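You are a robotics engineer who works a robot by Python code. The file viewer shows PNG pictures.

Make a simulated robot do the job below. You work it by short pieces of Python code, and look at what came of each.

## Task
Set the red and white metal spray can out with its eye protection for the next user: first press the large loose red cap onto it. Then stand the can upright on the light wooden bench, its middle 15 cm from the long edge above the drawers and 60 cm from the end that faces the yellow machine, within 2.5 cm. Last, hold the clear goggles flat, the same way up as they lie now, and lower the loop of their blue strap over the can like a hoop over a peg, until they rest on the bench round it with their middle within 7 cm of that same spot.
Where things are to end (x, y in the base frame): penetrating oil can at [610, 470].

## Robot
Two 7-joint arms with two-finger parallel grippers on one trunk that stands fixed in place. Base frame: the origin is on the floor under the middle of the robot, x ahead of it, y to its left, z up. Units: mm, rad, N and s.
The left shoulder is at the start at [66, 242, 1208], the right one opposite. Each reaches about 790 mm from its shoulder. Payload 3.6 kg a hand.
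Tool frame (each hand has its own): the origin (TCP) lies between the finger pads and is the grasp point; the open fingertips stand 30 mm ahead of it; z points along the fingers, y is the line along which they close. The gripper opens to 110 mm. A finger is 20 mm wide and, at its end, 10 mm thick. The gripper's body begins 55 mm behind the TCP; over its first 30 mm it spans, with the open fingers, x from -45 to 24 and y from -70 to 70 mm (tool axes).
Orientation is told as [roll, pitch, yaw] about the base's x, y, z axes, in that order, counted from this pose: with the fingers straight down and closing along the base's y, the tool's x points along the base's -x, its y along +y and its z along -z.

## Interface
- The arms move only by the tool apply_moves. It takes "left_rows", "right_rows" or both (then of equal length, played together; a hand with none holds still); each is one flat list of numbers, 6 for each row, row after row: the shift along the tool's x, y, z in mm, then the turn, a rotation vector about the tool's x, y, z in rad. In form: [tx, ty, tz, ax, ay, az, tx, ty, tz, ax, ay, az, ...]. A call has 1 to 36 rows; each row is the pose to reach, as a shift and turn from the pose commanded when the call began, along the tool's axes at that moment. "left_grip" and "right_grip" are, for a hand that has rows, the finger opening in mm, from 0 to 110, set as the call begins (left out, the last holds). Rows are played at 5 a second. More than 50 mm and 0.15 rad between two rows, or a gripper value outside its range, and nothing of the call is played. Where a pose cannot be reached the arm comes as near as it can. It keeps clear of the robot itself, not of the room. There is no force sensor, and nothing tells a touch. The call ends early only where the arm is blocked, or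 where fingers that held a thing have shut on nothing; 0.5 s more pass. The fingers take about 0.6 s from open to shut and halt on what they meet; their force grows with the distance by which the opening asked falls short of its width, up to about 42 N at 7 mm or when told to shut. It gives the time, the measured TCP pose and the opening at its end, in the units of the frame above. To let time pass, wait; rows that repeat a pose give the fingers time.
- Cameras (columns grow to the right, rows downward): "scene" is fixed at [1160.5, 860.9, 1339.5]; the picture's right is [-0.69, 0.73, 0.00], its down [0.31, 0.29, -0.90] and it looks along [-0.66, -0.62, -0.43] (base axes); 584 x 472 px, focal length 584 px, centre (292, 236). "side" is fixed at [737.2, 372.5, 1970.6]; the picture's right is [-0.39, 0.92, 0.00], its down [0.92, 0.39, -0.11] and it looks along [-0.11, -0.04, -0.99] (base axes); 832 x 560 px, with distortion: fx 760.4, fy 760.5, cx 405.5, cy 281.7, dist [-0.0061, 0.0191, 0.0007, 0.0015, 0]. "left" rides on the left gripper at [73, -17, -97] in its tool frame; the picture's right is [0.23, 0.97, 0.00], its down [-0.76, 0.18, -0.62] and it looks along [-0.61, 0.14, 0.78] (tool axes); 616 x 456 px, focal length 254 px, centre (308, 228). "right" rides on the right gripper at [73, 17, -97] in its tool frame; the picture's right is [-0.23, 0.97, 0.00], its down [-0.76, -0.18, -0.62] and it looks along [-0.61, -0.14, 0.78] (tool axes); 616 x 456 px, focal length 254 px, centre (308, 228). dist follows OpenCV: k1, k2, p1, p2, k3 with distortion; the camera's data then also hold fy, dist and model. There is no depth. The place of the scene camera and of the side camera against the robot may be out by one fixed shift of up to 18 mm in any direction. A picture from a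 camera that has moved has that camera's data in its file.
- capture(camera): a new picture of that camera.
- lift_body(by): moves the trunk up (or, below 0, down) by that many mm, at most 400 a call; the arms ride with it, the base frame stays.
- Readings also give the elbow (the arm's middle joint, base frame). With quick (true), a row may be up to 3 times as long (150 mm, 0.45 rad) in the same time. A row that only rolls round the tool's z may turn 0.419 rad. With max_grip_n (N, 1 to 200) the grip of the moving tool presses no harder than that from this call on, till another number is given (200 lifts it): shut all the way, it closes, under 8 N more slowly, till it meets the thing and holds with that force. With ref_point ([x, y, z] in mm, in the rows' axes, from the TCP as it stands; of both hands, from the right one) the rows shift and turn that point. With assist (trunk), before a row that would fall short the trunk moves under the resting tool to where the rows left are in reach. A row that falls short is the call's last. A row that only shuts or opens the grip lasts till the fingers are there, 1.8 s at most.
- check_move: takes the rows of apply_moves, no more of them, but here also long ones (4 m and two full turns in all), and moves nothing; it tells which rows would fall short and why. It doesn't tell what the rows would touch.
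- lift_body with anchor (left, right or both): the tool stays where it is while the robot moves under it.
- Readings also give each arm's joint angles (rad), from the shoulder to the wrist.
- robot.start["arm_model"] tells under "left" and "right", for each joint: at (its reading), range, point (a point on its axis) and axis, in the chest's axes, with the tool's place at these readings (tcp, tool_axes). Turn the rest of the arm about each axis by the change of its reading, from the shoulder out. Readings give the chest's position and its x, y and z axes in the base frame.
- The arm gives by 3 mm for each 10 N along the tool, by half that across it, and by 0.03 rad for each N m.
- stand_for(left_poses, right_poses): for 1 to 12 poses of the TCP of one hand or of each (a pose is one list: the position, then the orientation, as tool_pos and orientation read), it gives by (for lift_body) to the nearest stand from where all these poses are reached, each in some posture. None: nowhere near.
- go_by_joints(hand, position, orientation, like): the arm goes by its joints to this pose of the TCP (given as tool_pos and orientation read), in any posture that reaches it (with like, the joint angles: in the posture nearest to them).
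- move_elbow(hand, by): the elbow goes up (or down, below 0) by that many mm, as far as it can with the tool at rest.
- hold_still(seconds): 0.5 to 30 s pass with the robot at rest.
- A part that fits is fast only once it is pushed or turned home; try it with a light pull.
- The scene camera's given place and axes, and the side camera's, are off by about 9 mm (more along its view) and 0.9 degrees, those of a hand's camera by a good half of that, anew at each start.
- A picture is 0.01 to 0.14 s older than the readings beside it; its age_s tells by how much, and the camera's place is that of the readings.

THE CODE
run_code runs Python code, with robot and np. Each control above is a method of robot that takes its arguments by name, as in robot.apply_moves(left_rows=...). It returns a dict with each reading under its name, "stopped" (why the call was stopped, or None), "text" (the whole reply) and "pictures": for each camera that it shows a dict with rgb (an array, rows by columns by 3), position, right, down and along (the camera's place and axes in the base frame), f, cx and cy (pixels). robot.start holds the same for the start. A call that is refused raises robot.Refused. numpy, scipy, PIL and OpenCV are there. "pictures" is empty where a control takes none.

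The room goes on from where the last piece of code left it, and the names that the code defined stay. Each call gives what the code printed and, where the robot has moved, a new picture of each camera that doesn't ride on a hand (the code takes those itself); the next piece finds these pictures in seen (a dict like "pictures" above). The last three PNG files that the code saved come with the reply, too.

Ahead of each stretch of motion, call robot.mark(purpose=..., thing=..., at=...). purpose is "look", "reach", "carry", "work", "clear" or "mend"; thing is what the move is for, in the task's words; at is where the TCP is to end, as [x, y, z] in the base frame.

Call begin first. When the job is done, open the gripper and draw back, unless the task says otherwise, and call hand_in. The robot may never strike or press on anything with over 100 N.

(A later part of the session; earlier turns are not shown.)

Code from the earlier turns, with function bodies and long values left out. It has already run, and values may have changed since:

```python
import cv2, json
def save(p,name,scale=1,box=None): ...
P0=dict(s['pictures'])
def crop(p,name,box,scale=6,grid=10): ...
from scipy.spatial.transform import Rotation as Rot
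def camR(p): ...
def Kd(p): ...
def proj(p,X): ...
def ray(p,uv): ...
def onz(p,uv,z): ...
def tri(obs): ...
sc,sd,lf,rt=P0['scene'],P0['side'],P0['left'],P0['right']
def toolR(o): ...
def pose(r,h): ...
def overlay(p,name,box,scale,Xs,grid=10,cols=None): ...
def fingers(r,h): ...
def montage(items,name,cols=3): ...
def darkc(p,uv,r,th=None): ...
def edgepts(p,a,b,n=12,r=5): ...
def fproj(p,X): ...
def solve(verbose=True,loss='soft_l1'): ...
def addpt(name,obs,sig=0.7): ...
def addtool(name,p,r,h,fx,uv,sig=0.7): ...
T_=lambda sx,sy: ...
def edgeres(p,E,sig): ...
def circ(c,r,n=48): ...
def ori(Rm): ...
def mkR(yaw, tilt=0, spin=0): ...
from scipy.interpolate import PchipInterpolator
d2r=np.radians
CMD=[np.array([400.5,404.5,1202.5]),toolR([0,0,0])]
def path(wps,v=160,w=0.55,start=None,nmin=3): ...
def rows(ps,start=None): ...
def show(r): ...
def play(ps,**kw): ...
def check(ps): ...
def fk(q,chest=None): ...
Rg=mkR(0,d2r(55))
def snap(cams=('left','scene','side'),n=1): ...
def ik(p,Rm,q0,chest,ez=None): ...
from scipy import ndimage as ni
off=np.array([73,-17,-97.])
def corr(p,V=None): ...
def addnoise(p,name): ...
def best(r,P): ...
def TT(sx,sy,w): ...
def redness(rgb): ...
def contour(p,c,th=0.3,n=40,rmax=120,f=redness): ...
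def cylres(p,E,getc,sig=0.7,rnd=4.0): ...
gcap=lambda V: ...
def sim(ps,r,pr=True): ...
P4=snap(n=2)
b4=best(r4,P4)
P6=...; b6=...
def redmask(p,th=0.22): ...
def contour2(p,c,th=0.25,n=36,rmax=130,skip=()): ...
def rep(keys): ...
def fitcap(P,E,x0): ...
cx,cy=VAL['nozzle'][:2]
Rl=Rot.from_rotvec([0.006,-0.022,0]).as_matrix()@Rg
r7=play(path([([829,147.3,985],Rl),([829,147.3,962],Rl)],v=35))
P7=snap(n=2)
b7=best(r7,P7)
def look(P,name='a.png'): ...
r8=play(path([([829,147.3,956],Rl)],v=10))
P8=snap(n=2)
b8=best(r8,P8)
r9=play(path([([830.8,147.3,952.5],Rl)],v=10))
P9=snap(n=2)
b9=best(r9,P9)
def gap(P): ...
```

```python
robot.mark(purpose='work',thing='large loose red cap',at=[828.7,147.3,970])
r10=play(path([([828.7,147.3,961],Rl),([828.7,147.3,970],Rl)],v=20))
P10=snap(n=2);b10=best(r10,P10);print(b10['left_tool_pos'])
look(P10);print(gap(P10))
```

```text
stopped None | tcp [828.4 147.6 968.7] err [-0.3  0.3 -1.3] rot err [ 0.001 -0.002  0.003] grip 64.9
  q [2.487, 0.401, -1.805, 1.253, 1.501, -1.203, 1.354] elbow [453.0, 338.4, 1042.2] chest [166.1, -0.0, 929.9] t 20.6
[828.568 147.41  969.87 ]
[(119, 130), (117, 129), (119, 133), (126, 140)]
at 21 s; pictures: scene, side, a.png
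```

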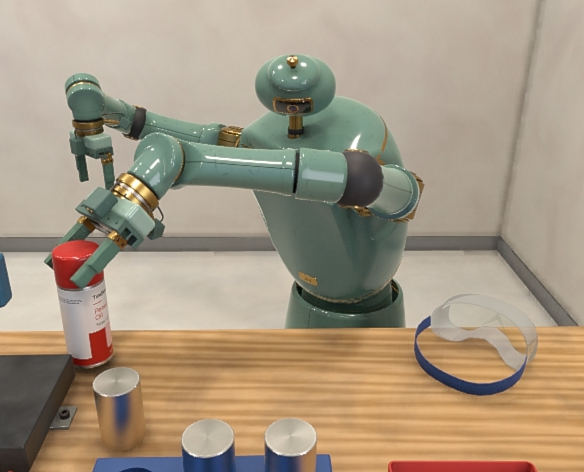

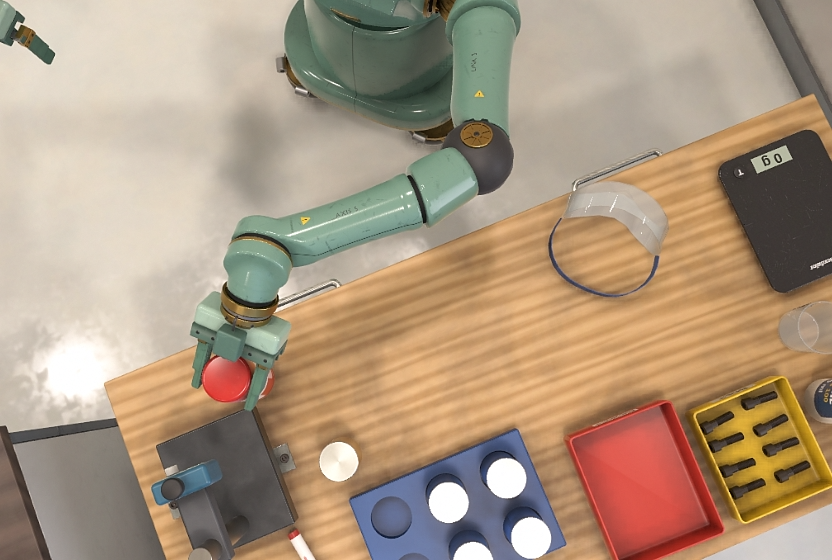

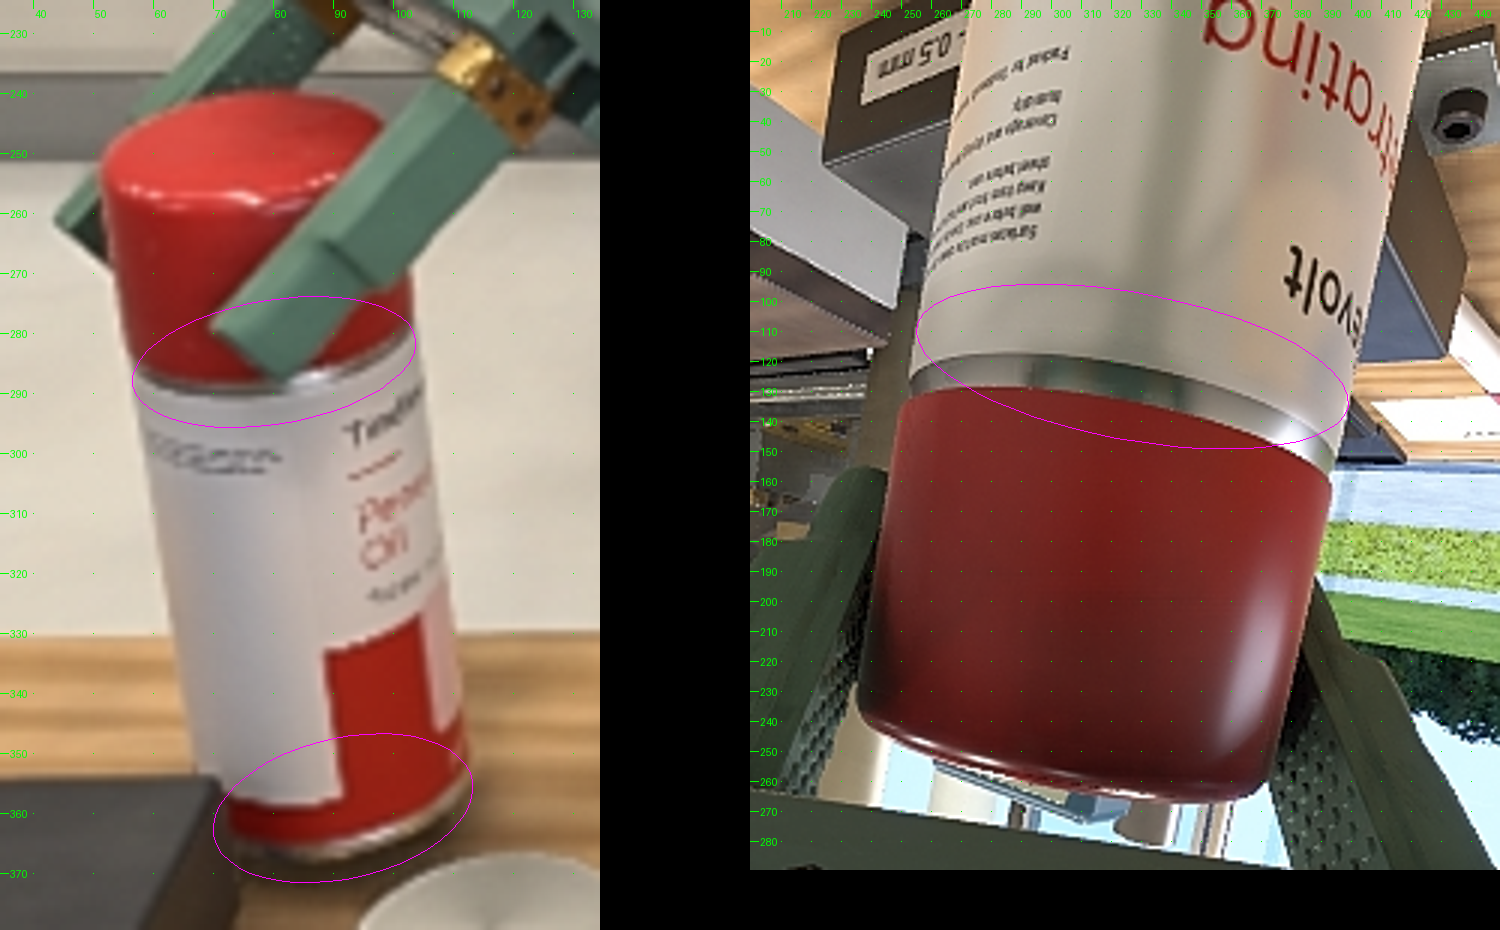

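```python
# strap band fit from the three start pictures
def bluemask(p,box):
    g=p['rgb'].astype(float);m=np.zeros(g.shape[:2]);x0,y0,x1,y1=box
    w=g[y0:y1,x0:x1];m[y0:y1,x0:x1]=np.clip((150-w[...,0])/80,0,1)*((w[...,2]-w[...,0])>-35)
    return m
boxes=dict(scene=(410,310,535,400),side=(540,210,665,302),left=(333,104,436,167))
def band(x,n=60):
    ox,oy,oz,yaw,pitch,hw,bw=x[:7];rad=x[7:14];dz=x[14]
    a=np.linspace(-np.pi/2,np.pi/2,n)
    from scipy.interpolate import CubicSpline
    rr=np.r_[hw,rad[:4],rad[2::-1],hw];r=CubicSpline(np.linspace(-np.pi/2,np.pi/2,9),rr)(a)
    Rm=Rot.from_euler('ZY',[yaw,pitch]).as_matrix()
    c=np.c_[r*np.cos(a),r*np.sin(a),dz*r*np.cos(a)+rad[4]*(r*np.cos(a)/100)**2]
    return (c+[0,0,bw/2])@Rm.T+[ox,oy,oz],(c-[0,0,bw/2])@Rm.T+[ox,oy,oz],Rm
def render(q,x,box,S=6):
    T,Bm,Rm=band(x);im=np.zeros(((box[3]-box[1])*S,(box[2]-box[0])*S),np.uint8)
    N=np.cross(np.gradient(T,axis=0),Rm[:,2]);N/=np.linalg.norm(N,axis=1)[:,None];N*=x[12]/2
    U=[(fproj(q,Y)-box[:2]+0.5)*S-0.5 for Y in(T+N,T-N,Bm+N,Bm-N)]
    for i in range(len(T)-1):
        h=cv2.convexHull((np.vstack([u[i:i+2] for u in U])*16).astype(np.int32));cv2.fillConvexPoly(im,h,255,cv2.LINE_8,4)
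    return cv2.resize(im.astype(float)/255,None,fx=1/S,fy=1/S,interpolation=cv2.INTER_AREA)
def fitband(P,x0,boxes,free,sigs=(3,1.5,0.8)):
    Q={c:corr(P[c]) for c in boxes};M={c:bluemask(P[c],b)[b[1]:b[3],b[0]:b[2]] for c,b in boxes.items()}
    st=np.array([.7,.7,.7,.008,.01,.7,.7,.7,.7,.7,.7,.7,.5,1,.01]);x=x0.copy()
    for sg in sigs:
        F=lambda x:np.concatenate([ni.gaussian_filter(render(Q[c],x,boxes[c])-M[c],sg).ravel() for c in boxes])
        for it in range(6):
            f=F(x);J=np.array([(F(x+np.eye(15)[i]*st[i])-F(x-np.eye(15)[i]*st[i]))/2 for i in free]).T
            d=-np.linalg.solve(J.T@J+1e-3*np.eye(len(free)),J.T@f);x[free]+=np.clip(d,-8,8)*st[free]
        print(sg,(F(x)**2).sum(),x)
    return x
xg0=fitband(P0,np.array([426,560,835,0,0.2,77,18,85,95,104,108,0,1.5,0,0.]),boxes,list(range(13))+[14])
T,Bm,Rq=band(xg0);print(np.c_[T,Bm][::5].round(1))
montage([(corr(P0['scene']),(405,280,550,400),6,[T,Bm]),(corr(P0['side']),(535,170,680,305),6,[T,Bm]),(corr(P0['left']),(325,60,460,175),6,[T,Bm])],'a.png',2)
```

```text
3 159.7854654826851 [428.53  561.279 839.351   0.028   0.026  75.301  19.918  84.612  87.555  91.534  93.577  33.22    0.372   0.     -0.48 ]
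1.5 265.5933622629636 [428.763 560.924 842.88   -0.013  -0.009  75.542  19.753  84.842  86.047  84.625  88.732  44.721   0.53    0.     -0.713]
0.8 70.15197974051682 [428.898 561.047 841.165  -0.026  -0.021  75.602  19.826  85.065  85.44   82.003  78.903  17.639  -0.167   0.     -0.547]
[[426.7 485.5 851.1 427.1 485.5 831.3]
 [448.7 480.1 840.4 449.1 480.1 820.6]
 [470.8 485.9 831.5 471.2 485.9 811.7]
 [488.8 499.9 825.5 489.2 499.9 805.7]
 [501.  518.8 822.1 501.4 518.8 802.3]
 [506.8 539.9 820.8 507.3 539.9 800.9]
 [508.3 561.1 820.5 508.7 561.1 800.7]
 [507.4 582.4 820.9 507.8 582.4 801.1]
 [501.4 603.6 822.6 501.8 603.6 802.8]
 [488.9 622.4 826.5 489.3 622.4 806.6]
 [470.6 636.1 833.  471.  636.  813.2]
 [448.3 640.9 842.5 448.8 640.9 822.6]]
at 21 s; pictures: a.png
```

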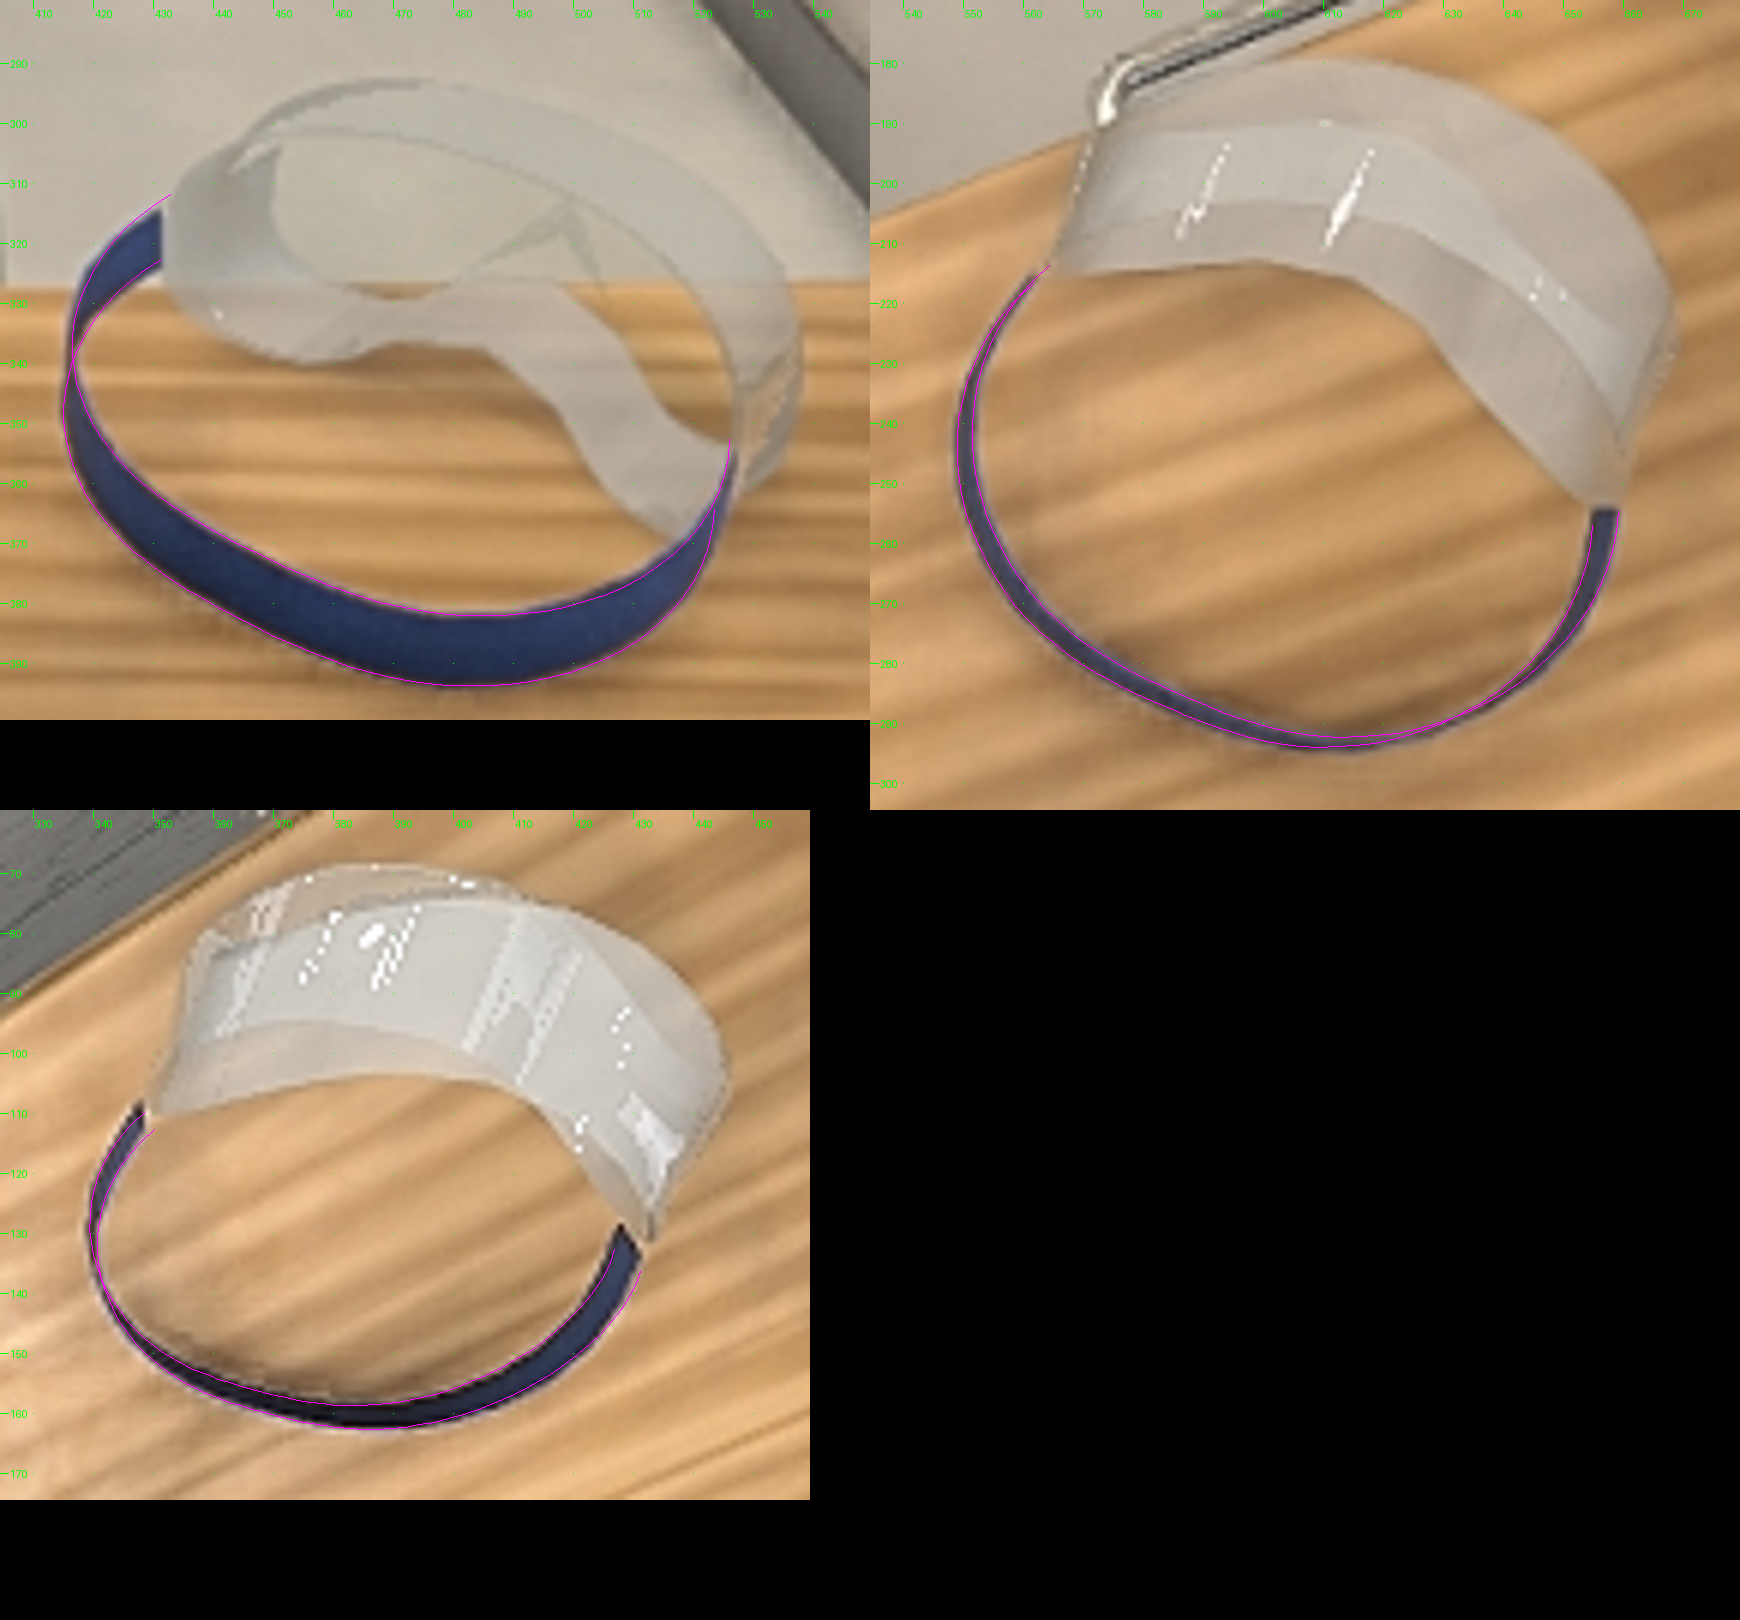

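```python
def curve3(pa,Ea,pb,Eb,zr=(795,900)):
    Eb=np.array(Eb,float);d=np.r_[0,np.cumsum(np.linalg.norm(np.diff(Eb,axis=0),axis=1))];Eb=PchipInterpolator(d,Eb)(np.linspace(0,d[-1],600))
    out=[]
    for uv in Ea:
        zs=np.arange(*zr,0.5);v=ray(pa,uv);Xs=pa['position']+np.outer((zs-pa['position'][2])/v[2],v)
        D=np.linalg.norm(fproj(pb,Xs)[:,None]-Eb[None],axis=2).min(1);out.append(np.r_[Xs[D.argmin()],D.min()])
    return np.array(out)
Csd,Csc,Clf=corr(sd),corr(sc),corr(lf)
tf=curve3(Csd,[(580,186),(595,181),(610,179),(625,181),(640,187),(655,198),(664,210),(668,219)],Csc,[(444,303),(452,297.5),(462,293.5),(474,292.7),(490,295.5),(505,301),(520,308.5),(531,318),(537,330),(538,340)])
tr=curve3(Csd,[(575,208),(590,204),(605,203.3),(622,207),(635,213),(648,224),(656,235)],Csc,[(443,308),(450,302),(460,300.7),(475,303),(490,308),(505,315.5),(518,326),(525,337),(527,346)])
br=curve3(Csd,[(570,215.5),(585,214),(600,213),(614,216),(626,223.5),(638,238),(650,251)],Csc,[(432,326),(437,333),(446,338),(456,340.3),(465,338),(472,336.3),(485,337.5),(497,347),(505,361),(512,367),(518,369.5)],(797,840))
print(tf,tr,br,sep='\n')
xg1=fitband(P10,xg0,{c:boxes[c] for c in('scene','side')},[0,1,3],(1.5,0.8))
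Xs=[tf[:,:3],tr[:,:3],br[:,:3]]
montage([(Clf,(325,60,460,175),7,Xs),(corr(P10['side']),(535,170,680,305),6,list(band(xg1)[:2]))],'a.png',2)
```

```text
[[380.881 490.625 859.      0.11 ]
 [368.784 507.045 869.5     0.07 ]
 [358.727 525.776 873.      0.084]
 [353.296 547.004 873.5     0.067]
 [352.968 570.571 872.5     0.111]
 [360.182 596.402 873.      0.064]
 [371.772 614.803 872.5     0.039]
 [373.466 631.129 846.      0.022]]
[[414.529 495.877 858.      0.059]
 [404.946 512.127 873.      0.112]
 [396.044 531.703 874.5     0.127]
 [391.7   556.473 874.5     0.028]
 [392.479 577.232 873.5     0.092]
 [400.21  600.562 872.5     0.079]
 [410.262 617.5   870.      0.065]]
[[413.223 499.274 805.5     0.086]
 [401.095 520.293 802.      0.079]
 [394.564 539.203 815.      0.022]
 [392.83  559.461 822.      0.096]
 [395.226 581.357 817.      0.059]
 [404.722 609.517 801.      0.082]
 [420.443 630.561 814.5     2.564]]
1.5 17.431670700544814 [431.991 560.913 841.165  -0.015  -0.021  75.602  19.826  85.065  85.44   82.003  78.903  17.639  -0.167   0.     -0.547]
0.8 36.50312302236348 [432.092 561.042 841.165  -0.018  -0.021  75.602  19.826  85.065  85.44   82.003  78.903  17.639  -0.167   0.     -0.547]
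at 21 s; pictures: a.png
```

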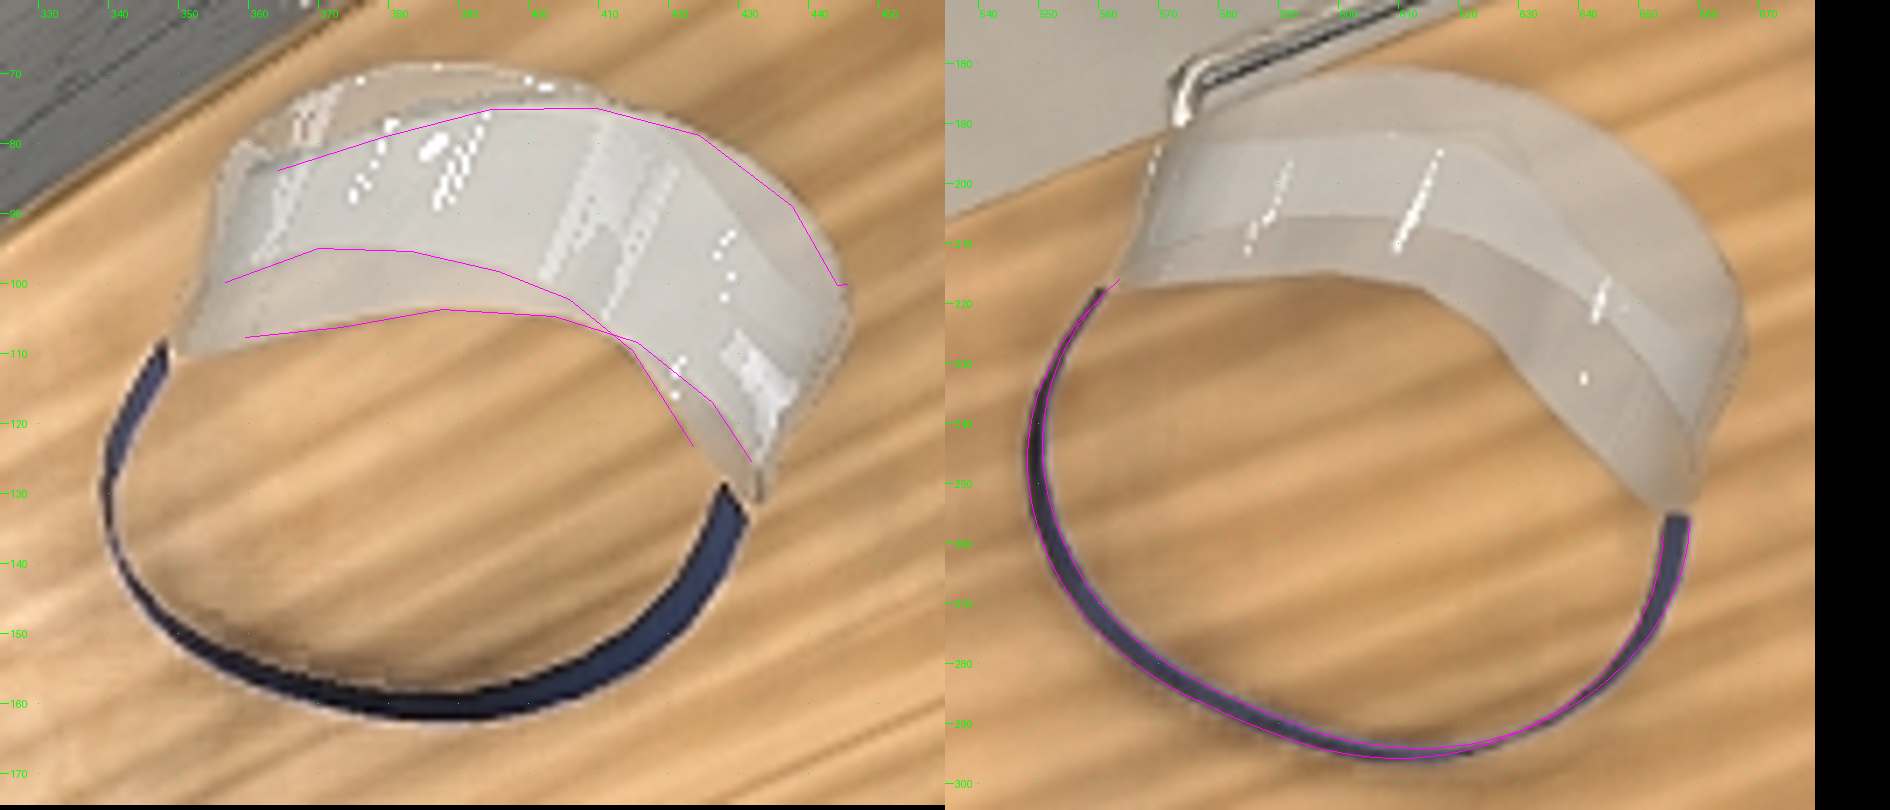

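```python
def boxlines(lo,hi,t,Rm):
    import itertools
    c=np.array(list(itertools.product(*zip(lo,hi))),float)@Rm.T+t
    return [c[[0,1,3,2,0,4,5,7,6,4]],c[[1,5]],c[[3,7]],c[[2,6]]]
def gl(r):
    t,Rm=pose(r,'left');return boxlines((-24,-62,-110),(24,62,-55),t,Rm)+boxlines((-45,-18,-95),(-24,18,-55),t,Rm)+[[t+Rm@off]]
montage([(corr(P6['scene']),(40,140,180,275),6,gl(b6)),(corr(P6['side']),(165,275,305,415),6,gl(b6)),(corr(P4['scene']),(170,230,310,365),6,gl(b4)),(corr(P4['side']),(295,215,435,355),6,gl(b4))],'a.png',2)
TG=np.array([610,468.5])
carry=path([([800,160,980],Rl),([715,310,984],Rl),([622,452,980],Rl),([*TG,970],Rl)],v=110)
sim(carry,r10);print(len(carry));check(carry)
Rs=mkR(0,d2r(28))
check([carry[-1],([*TG,961],Rl),([520,472,960],Rl),([430,480,900],Rs),([441,480,848],Rs),([441,480,1045],Rs),([600,361,1045],Rs),([600,361,848],Rs)])
```

```text
[821. 150. 973.] [ 2.5   0.43 -1.81  1.3   1.51 -1.22  1.38] 0.0 [ 452.  345. 1045.]
[800. 160. 980.] [ 2.54  0.49 -1.81  1.41  1.52 -1.26  1.43] 0.0 [ 440.  364. 1052.]
[777. 185. 982.] [ 2.58  0.6  -1.82  1.55  1.52 -1.28  1.45] 0.0 [ 423.  395. 1054.]
[756. 223. 983.] [ 2.61  0.73 -1.82  1.66  1.53 -1.29  1.43] 0.0 [ 400.  429. 1049.]
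[738. 265. 984.] [ 2.63  0.87 -1.82  1.74  1.54 -1.29  1.36] 0.0 [ 374.  461. 1039.]
[718. 305. 984.] [ 2.65  1.   -1.82  1.81  1.56 -1.29  1.28] 0.0 [ 346.  488. 1026.]
[695. 342. 984.] [ 2.68  1.12 -1.81  1.87  1.59 -1.3   1.2 ] 0.0 [ 317.  511. 1011.]
[672. 378. 983.] [ 2.71  1.25 -1.8   1.91  1.64 -1.31  1.11] 0.0 [287. 529. 993.]
[648. 414. 982.] [ 2.73  1.37 -1.78  1.93  1.69 -1.33  1.  ] 0.0 [257. 542. 974.]
[627. 445. 981.] [ 2.75  1.47 -1.77  1.94  1.74 -1.36  0.9 ] 0.0 [233. 549. 956.]
[614. 463. 974.] [ 2.76  1.53 -1.76  1.95  1.76 -1.36  0.84] 0.0 [217. 552. 943.]
[610. 468. 970.] [ 2.76  1.56 -1.76  1.96  1.76 -1.36  0.82] 0.0 [212. 553. 938.]
24
every row is in reach
every row is in reach
at 21 s; pictures: scene, side, a.png
```

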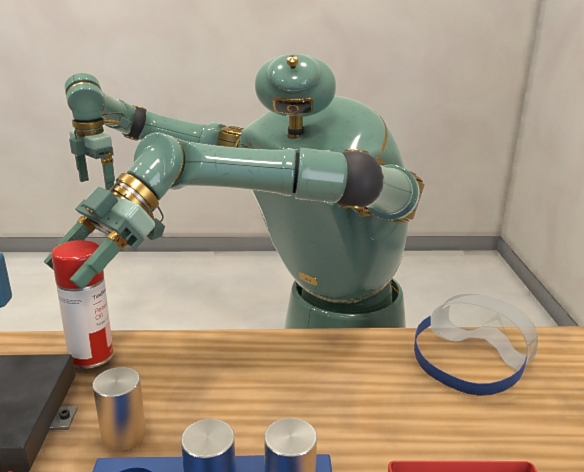

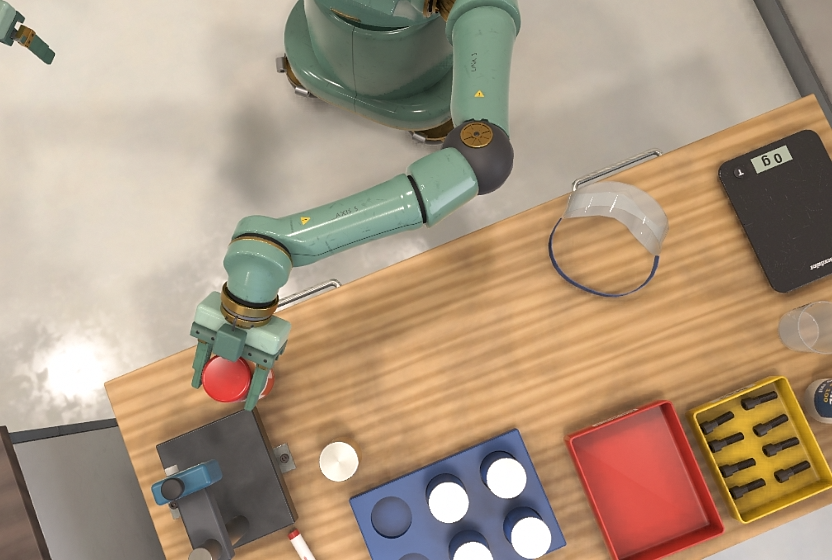

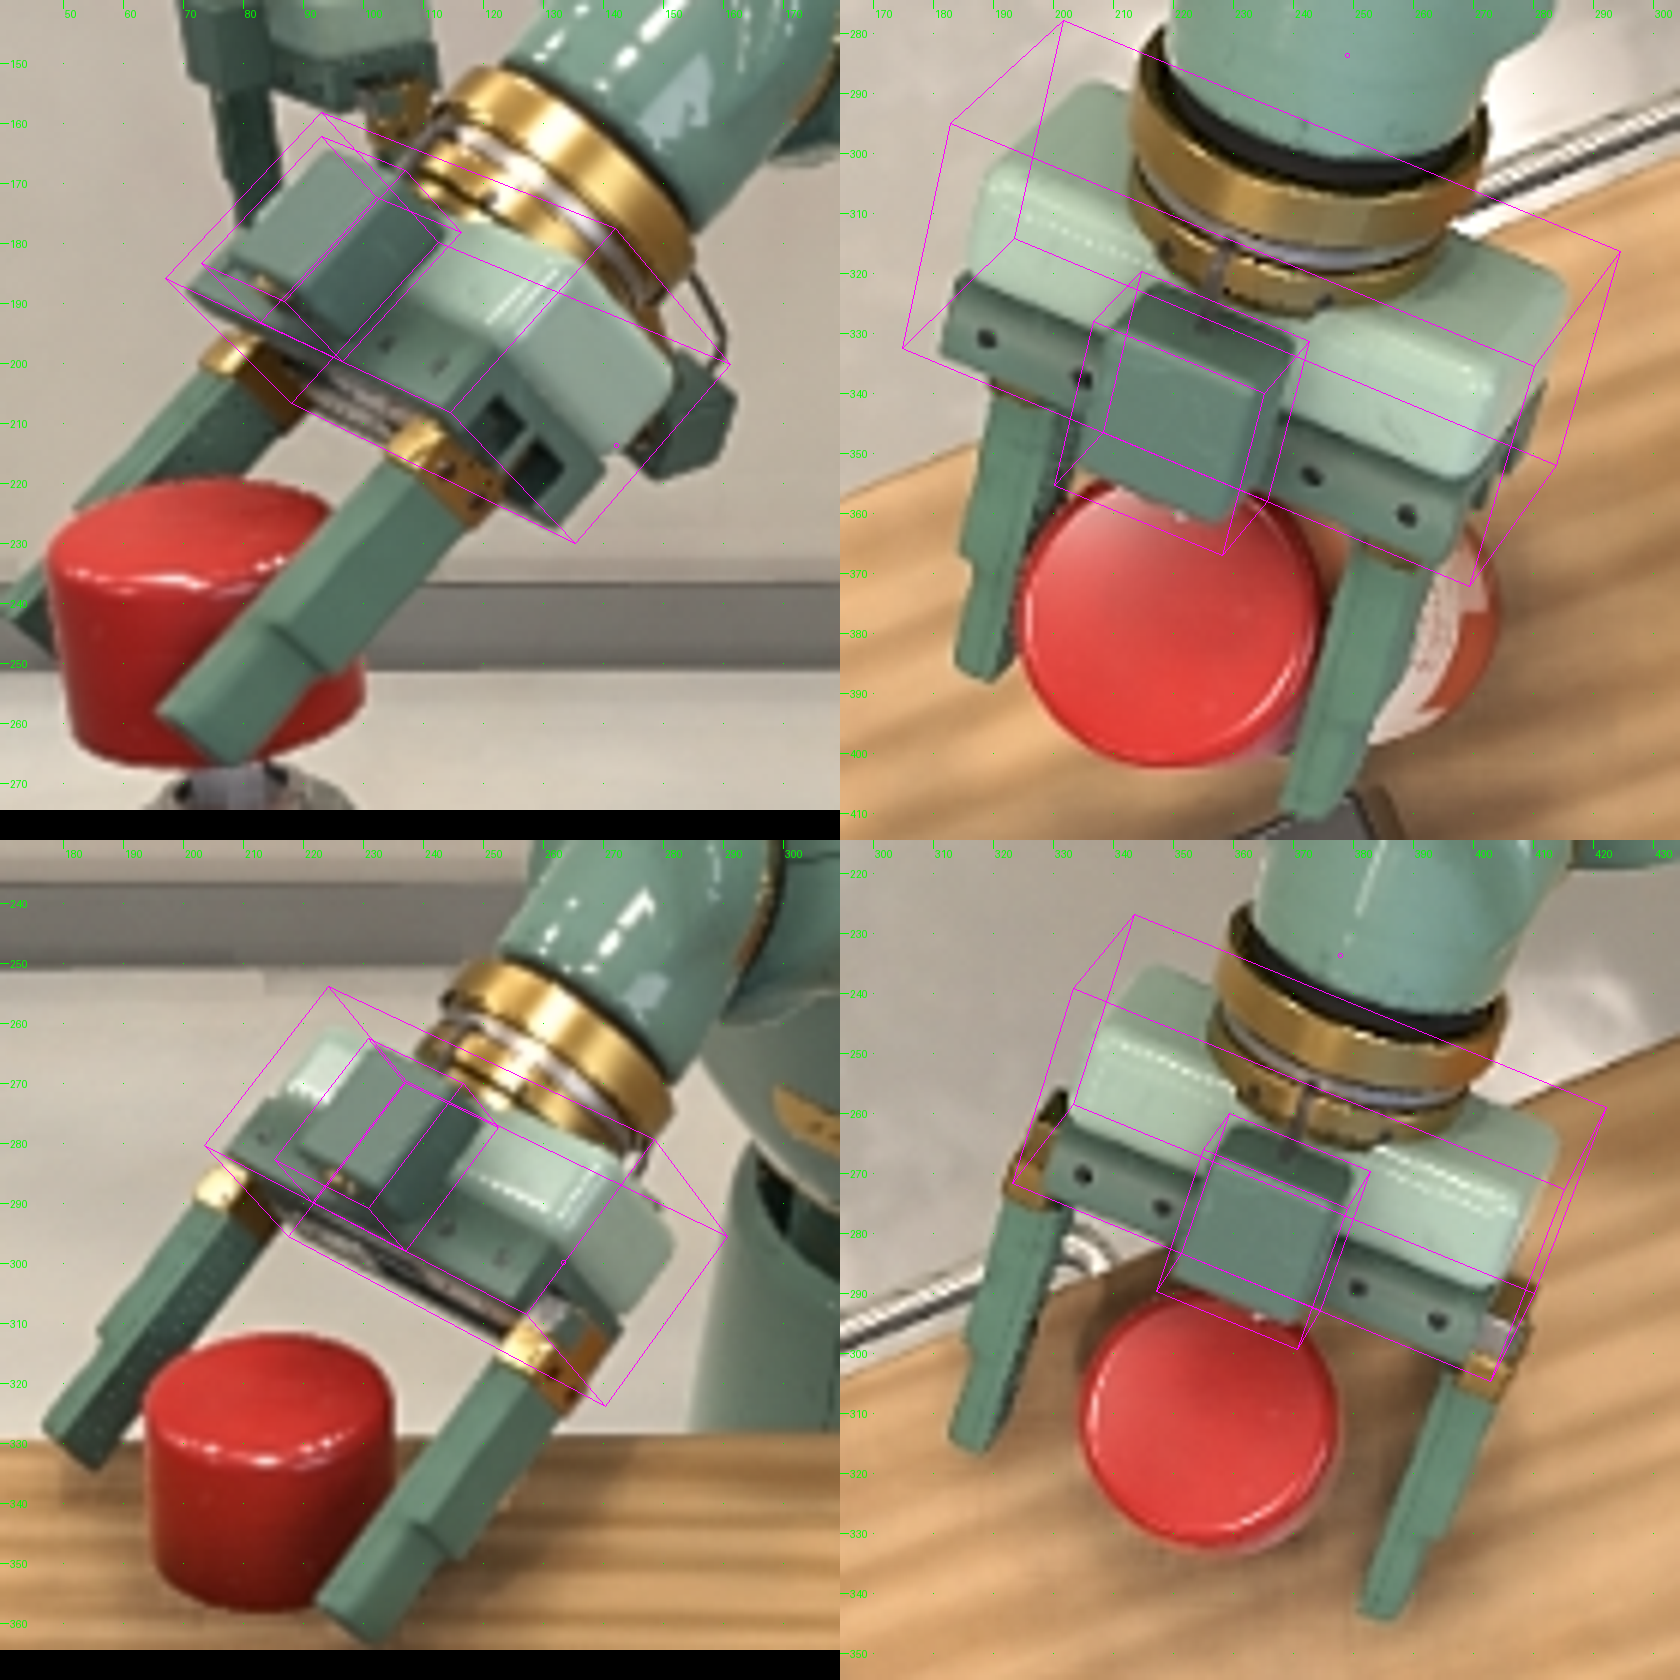

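```python
robot.mark(purpose='carry',thing='red and white metal spray can',at=[*TG,960.7])
carry=path([([802,166,980],Rl),([715,312,984],Rl),([622,451,980],Rl),([*TG,971],Rl)],v=110)
carry=carry[:-1]+[(np.array([*TG,z]),Rl) for z in(967.5,964,961.8,960.7)]
r11=play(carry)
P11=snap(n=2);b11=best(r11,P11);print(b11['left_tool_pos'],gap(P11))
X=[circ((*TG,927),31.2),circ((*TG,800.5),30.5),circ((*TG,971),31.6)]
def around(p,Xc,hw,hh):
    u,v=proj(p,Xc)[0].astype(int);return (int(u-hw),int(v-hh),int(u+hw),int(v+hh))
qa,qb=corr(P11['scene']),corr(P11['side'])
montage([(qa,around(qa,[*TG,890],60,85),6,X),(qb,around(qb,[*TG,890],60,60),6,X)],'a.png',2)
```

```text
stopped None | tcp [607.8 469.3 962.3] err [-2.2  0.8  1.6] rot err [-0.    -0.005  0.002] grip 64.9
  q [2.62, 1.571, -1.649, 1.976, 1.733, -1.33, 0.824] elbow [208.0, 554.3, 932.2] chest [164.5, 0.5, 931.5] t 27.1
[608.165 468.604 962.949] [(119, 130), (117, 129), (119, 133), (126, 140)]
at 27 s; pictures: scene, side, a.png
```

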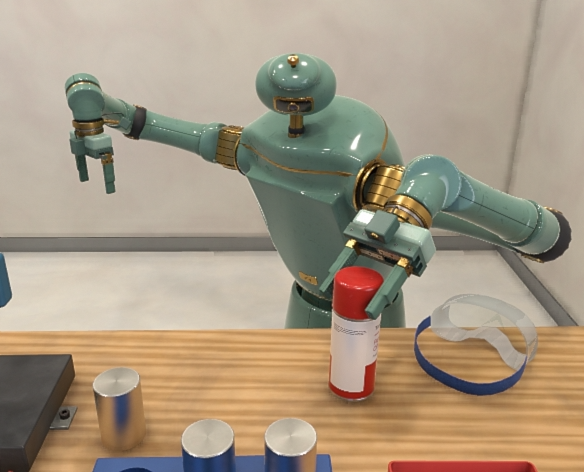

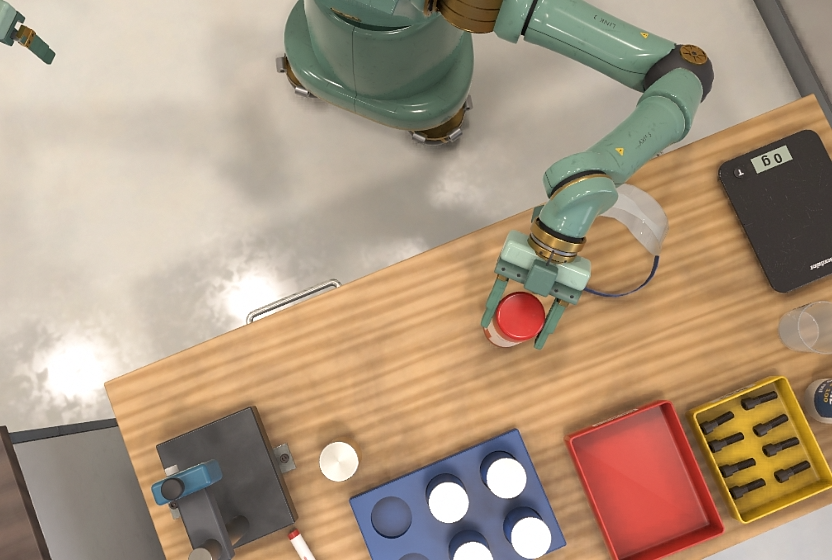

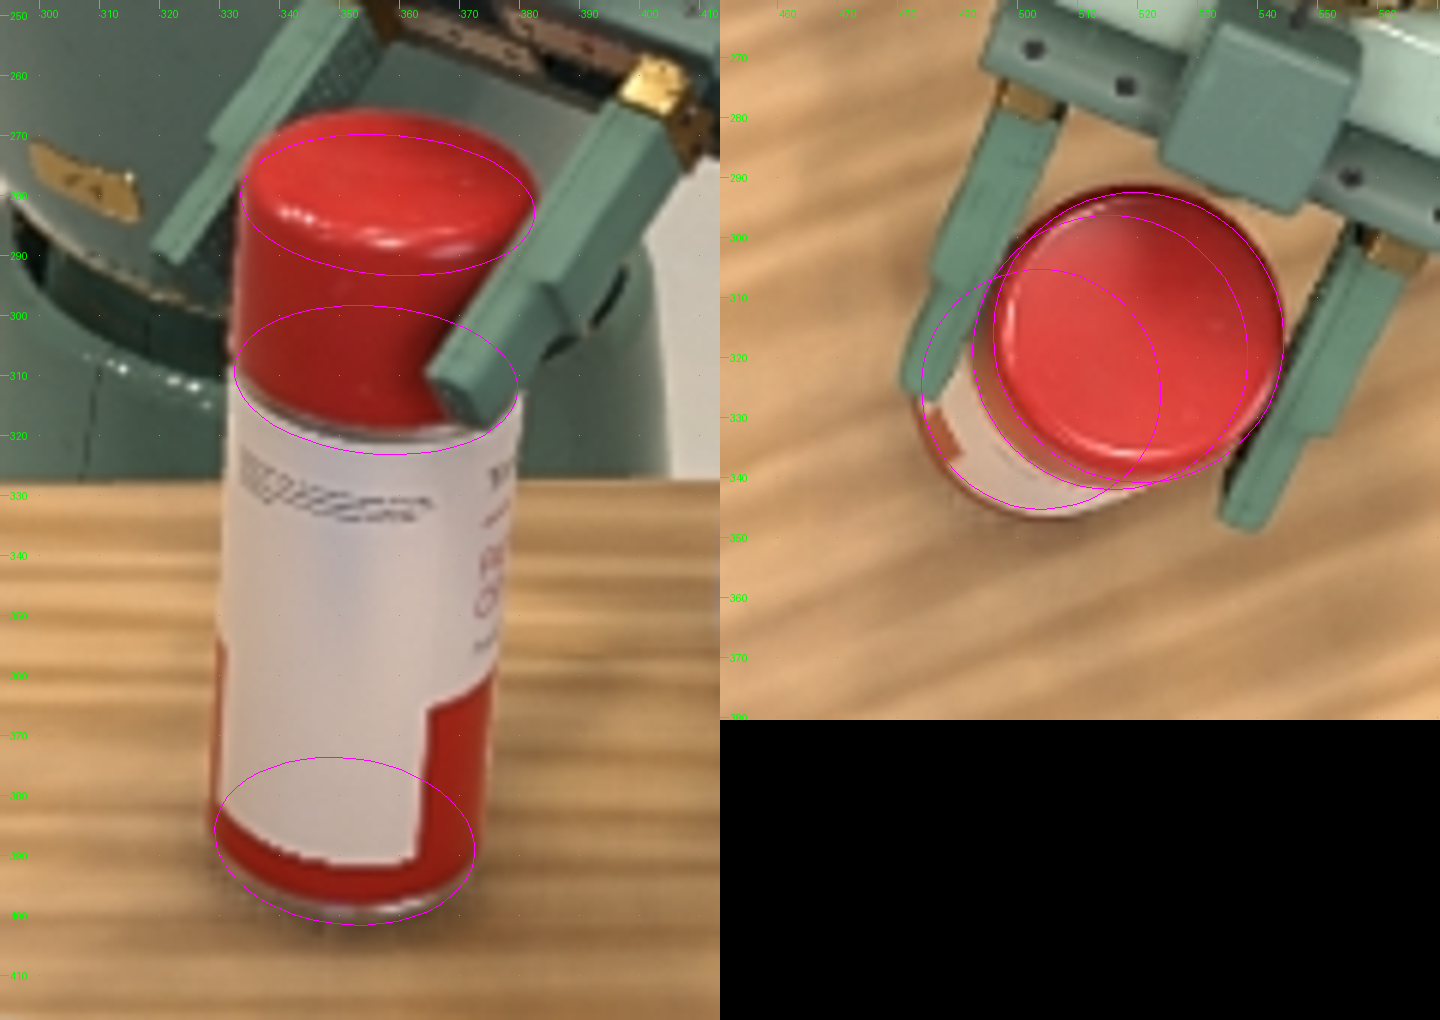

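```python
T,Bm,_=band(xg1,200);Mid=(T+Bm)/2
# frame points (after the 3 mm shift), mirrored about its middle line
def framepts():
    out=[]
    for y in np.linspace(-77,77,63):
        a=abs(y)/77;h=37*(1-a**5)**(1/3.5);xr=394.5+36*a**2
        for x in np.linspace(xr-40,xr,9): out+= [[x,560+y,837+h],[x,560+y,837-h]]
        for z in np.linspace(-h,h,9): out.append([xr-40,560+y,837+z])
    for sg in(-1,1):
        for z in np.linspace(820,854,8):
            for x in np.linspace(390,430,9): out.append([x,560+sg*77,z])
    return np.array(out)
FP=framepts();SP=np.vstack([T,Bm,Mid])
def sdbox(X,lo,hi):
    lo,hi=np.array(lo),np.array(hi);q=np.abs(X-(lo+hi)/2)-(hi-lo)/2
    return np.linalg.norm(np.maximum(q,0),axis=1)+np.minimum(q.max(1),0)
def gdist(X,t,Rm,w):
    Y=(X-t)@Rm;h=w/2
    body=min(sdbox(Y,(-24,-58,-112),(24,58,-55)).min(),sdbox(Y,(-45,-18,-98),(-24,18,-55)).min(),sdbox(Y,(-40,-40,-230),(40,40,-112)).min(),sdbox(Y,(24,-45,-135),(105,5,-82)).min())
    Ya=Y.copy();Ya[:,1]=np.abs(Ya[:,1])
    fin=min(sdbox(Ya,(-10,h,5),(10,h+10,30)).min(),sdbox(Ya,(-11,h,-55),(11,h+15,5)).min())
    return body,fin
def canpts(c): return np.vstack([circ((c[0],c[1],z),32.5,40) for z in np.linspace(800,976,30)])
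best_=[]
for i in (12,17,22,27,32,38):
    g=Mid[i];tg=Mid[i+6]-Mid[i-6];yaw=np.arctan2(tg[1],tg[0])
    for tilt in (15,20,25,30,35):
        Rm=mkR(yaw,d2r(tilt));t=g-Rm[:,2]*18
        bf,ff=gdist(FP,t,Rm,24);bb=None
        for dx in range(444,462,3):
            for dy in range(560,596,4):
                dl=np.linalg.norm(np.vstack([FP,SP])[:,:2]-[dx,dy],axis=1).min()-32.5
                dc=min(gdist(canpts((dx,dy)),t,Rm,24));dm=np.hypot(dx-397,dy-560)
                scv=min(dl,dc,72-dm)
                if bb is None or scv>bb[0]: bb=(scv,dx,dy,dl,dc,dm)
        print(i,g.round(),round(np.degrees(yaw)),tilt,'frame: body %.0f finger %.0f'%(bf,ff),np.round(bb))
```

```text
12 [446. 481. 833.] -7 15 frame: body 24 finger 6 [ 13. 450. 584.  15.  13.  58.]
12 [446. 481. 833.] -7 20 frame: body 20 finger 3 [ 13. 450. 584.  15.  13.  58.]
12 [446. 481. 833.] -7 25 frame: body 16 finger 0 [ 13. 450. 584.  15.  13.  58.]
12 [446. 481. 833.] -7 30 frame: body 11 finger -2 [ 14. 450. 584.  15.  14.  58.]
12 [446. 481. 833.] -7 35 frame: body 6 finger -5 [ 14. 450. 584.  15.  15.  58.]
17 [453. 480. 830.] 2 15 frame: body 22 finger 7 [ 13. 450. 584.  15.  13.  58.]
17 [453. 480. 830.] 2 20 frame: body 17 finger 4 [ 13. 450. 584.  15.  13.  58.]
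17 [453. 480. 830.] 2 25 frame: body 12 finger 1 [ 14. 450. 584.  15.  14.  58.]
17 [453. 480. 830.] 2 30 frame: body 8 finger -2 [ 14. 450. 584.  15.  16.  58.]
17 [453. 480. 830.] 2 35 frame: body 3 finger -5 [ 15. 450. 580.  17.  15.  57.]
22 [460. 481. 827.] 10 15 frame: body 19 finger 10 [ 13. 450. 584.  15.  13.  58.]
22 [460. 481. 827.] 10 20 frame: body 14 finger 7 [ 14. 450. 584.  15.  14.  58.]
22 [460. 481. 827.] 10 25 frame: body 10 finger 3 [ 14. 450. 584.  15.  16.  58.]
22 [460. 481. 827.] 10 30 frame: body 5 finger -1 [ 15. 450. 580.  17.  15.  57.]
22 [460. 481. 827.] 10 35 frame: body 0 finger -5 [ 15. 450. 580.  17.  19.  57.]
27 [466. 483. 825.] 18 15 frame: body 17 finger 14 [ 13. 447. 584.  13.  13.  55.]
27 [466. 483. 825.] 18 20 frame: body 11 finger 11 [ 14. 450. 584.  15.  15.  58.]
27 [466. 483. 825.] 18 25 frame: body 7 finger 6 [ 14. 450. 584.  15.  17.  58.]
27 [466. 483. 825.] 18 30 frame: body 2 finger 2 [ 15. 450. 580.  17.  17.  57.]
27 [466. 483. 825.] 18 35 frame: body -2 finger -3 [ 17. 450. 576.  19.  18.  55.]
32 [473. 485. 822.] 25 15 frame: body 14 finger 18 [ 12. 450. 584.  15.  12.  58.]
32 [473. 485. 822.] 25 20 frame: body 9 finger 14 [ 14. 450. 584.  15.  15.  58.]
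32 [473. 485. 822.] 25 25 frame: body 5 finger 9 [ 15. 450. 580.  17.  15.  57.]
32 [473. 485. 822.] 25 30 frame: body 1 finger 4 [ 15. 450. 580.  17.  19.  57.]
32 [473. 485. 822.] 25 35 frame: body -2 finger -1 [ 17. 450. 576.  19.  20.  55.]
38 [480. 489. 820.] 33 15 frame: body 12 finger 22 [ 12. 450. 588.  13.  16.  60.]
38 [480. 489. 820.] 33 20 frame: body 7 finger 17 [ 14. 450. 584.  15.  15.  58.]
38 [480. 489. 820.] 33 25 frame: body 3 finger 12 [ 15. 450. 580.  17.  16.  57.]
38 [480. 489. 820.] 33 30 frame: body -0 finger 7 [ 17. 450. 576.  19.  17.  55.]
38 [480. 489. 820.] 33 35 frame: body -3 finger 2 [ 18. 450. 572.  21.  18.  54.]
at 27 s; pictures: none, as the robot has not moved
```

```python
i=26;G=Mid[i];tg=Mid[i+6]-Mid[i-6];yawS=np.arctan2(tg[1],tg[0]);Rs=mkR(yawS,d2r(17));tS=G-Rs[:,2]*18
CAN=np.array([609.5,468.5]);sh=np.r_[CAN-[450,584],0]
print(G,np.degrees(yawS),tS,tS+sh,gdist(FP,tS,Rs,24))
back=np.array([535,470,975.]);Rb=mkR(d2r(3),d2r(48))
preS=tS+[0,0,55]
seg1=path([(back,Rb)]);seg2=path([([480,478,950],mkR(d2r(12),d2r(25))),(preS,Rs)],start=seg1[-1]);seg3=path([(tS,Rs)],start=seg2[-1])
seg4=path([(tS+[10,-10,110],Rs),(tS+[38,-35,196],Rs),(tS+sh+[0,0,196],Rs),(tS+sh,Rs)],start=seg3[-1])
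o=sim(seg1+seg2+seg3+seg4,r11)
check([seg1[-1],seg2[len(seg2)//2],seg2[-1],seg3[-1]]+seg4[::2])
```

```text
[465.001 482.273 825.31 ] 16.218862275899177 [459.948 480.803 842.523] [619.448 365.303 842.523] (np.float64(14.931663113016105), np.float64(12.197570272200554))
[572. 469. 968.] [ 2.66  1.62 -1.6   2.03  1.87 -1.54  0.91] 0.0 [194. 555. 931.]
[535. 470. 975.] [ 2.7   1.65 -1.53  2.08  2.02 -1.76  1.01] 0.0 [184. 556. 926.]
[519. 472. 973.] [ 2.7   1.62 -1.5   2.05  2.17 -1.97  1.15] 0.0 [191. 555. 933.]
[494. 476. 961.] [ 2.7   1.59 -1.48  2.03  2.41 -2.27  1.39] 0.0 [198. 555. 938.]
[471. 479. 934.] [ 2.66  1.61 -1.49  2.04  2.59 -2.46  1.6 ] 0.0 [194. 555. 934.]
[460. 481. 898.] [ 2.62  1.67 -1.54  2.09  2.56 -2.43  1.62] 0.0 [180. 556. 923.]
[460. 481. 858.] [ 2.61  1.73 -1.65  2.15  2.38 -2.26  1.49] 0.0 [165. 555. 909.]
[460. 481. 846.] [ 2.61  1.75 -1.68  2.17  2.32 -2.21  1.46] 0.0 [160. 554. 905.]
[461. 480. 871.] [ 2.62  1.71 -1.62  2.13  2.43 -2.31  1.53] 0.0 [170. 555. 914.]
[465. 475. 919.] [ 2.65  1.61 -1.52  2.04  2.66 -2.52  1.71] 0.0 [195. 555. 934.]
[475. 466. 982.] [ 2.97  1.46 -1.73  1.91  2.86 -2.7   1.87] 6.8 [224. 549. 971.]
[ 495.  448. 1038.] [ 2.97  1.3  -1.68  1.76  2.86 -2.68  1.86] 20.2 [ 252.  535. 1010.]
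[ 545.  413. 1039.] [ 2.91  1.11 -1.71  1.62  2.85 -2.62  1.86] 0.0 [ 290.  510. 1045.]
[ 608.  373. 1039.] [ 2.75  0.92 -1.62  1.44  2.7  -2.5   1.77] 0.0 [ 344.  473. 1059.]
[ 619.  365. 1032.] [ 2.71  0.9  -1.6   1.42  2.66 -2.47  1.76] 0.0 [ 354.  468. 1056.]
[619. 365. 986.] [ 2.6   0.97 -1.55  1.56  2.54 -2.36  1.74] 0.0 [ 351.  484. 1028.]
[619. 365. 914.] [ 2.43  1.07 -1.52  1.72  2.34 -2.18  1.69] 0.0 [344. 502. 990.]
[619. 365. 861.] [ 2.3   1.12 -1.51  1.81  2.18 -2.03  1.64] 0.0 [338. 510. 966.]
[619. 365. 843.] [ 2.26  1.13 -1.52  1.83  2.13 -1.98  1.62] 0.0 [336. 513. 958.]
every row is in reach
at 27 s; pictures: scene, side
```

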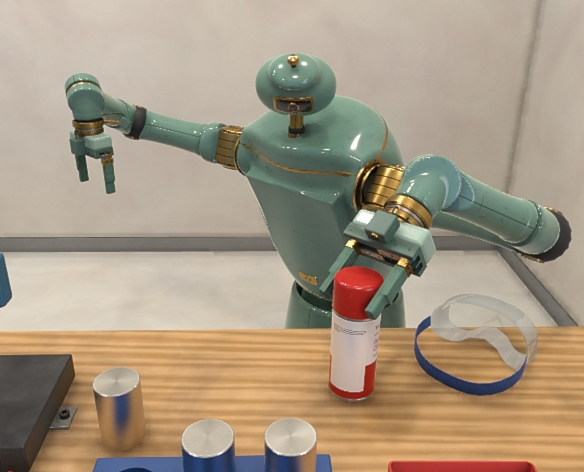

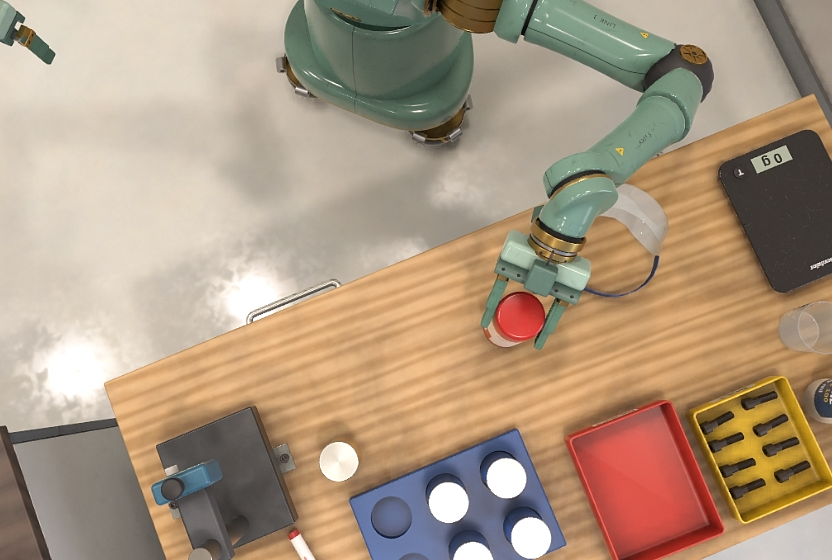

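```python
robot.mark(purpose='clear',thing='red and white metal spray can',at=back.tolist())
play([(CMD[0],CMD[1])],left_grip=92)
r12=play(path([(back,Rb)],v=120))
if r12['stopped'] is None:
    robot.mark(purpose='reach',thing='clear goggles',at=tS.tolist())
    r13=play(path([([478,478,948],mkR(d2r(12),d2r(25))),(preS,Rs)]),left_grip=24)
    P13=snap(n=3);b13=best(r13,P13);print(b13['left_tool_pos'])
    X=[T,Bm,[G]]+fingers(b13,'left')
    overlay(corr(P13['left']),'l.png',(0,0,616,456),2,X,grid=50)
    qa,qb=corr(P13['scene']),corr(P13['side'])
    montage([(qa,(320,230,550,410),4,X),(qb,(470,150,690,360),4,X)],'a.png',2)
```

```text
stopped None | tcp [607.8 469.2 962.3] err [-2.2  0.7  1.6] rot err [-0.    -0.005  0.002] grip 92.0
  q [2.62, 1.571, -1.649, 1.976, 1.733, -1.33, 0.824] elbow [208.0, 554.3, 932.2] chest [164.4, 0.3, 931.5] t 27.8
stopped None | tcp [532.3 470.5 974.5] err [-2.7  0.5 -0.5] rot err [-0.002 -0.006  0.007] grip 92.0
  q [2.662, 1.658, -1.484, 2.086, 2.026, -1.759, 1.019] elbow [180.7, 556.6, 925.7] chest [164.4, 0.4, 931.5] t 29.2
stopped None | tcp [459.1 479.9 896.1] err [-0.8 -0.9 -1.4] rot err [-0.001 -0.009  0.003] grip 23.5
  q [2.498, 1.676, -1.426, 2.094, 2.539, -2.393, 1.592] elbow [176.0, 555.4, 923.9] chest [164.4, 0.4, 931.5] t 31.2
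[459.387 480.01  896.608]
at 31 s; pictures: scene, side, l.png, a.png
```

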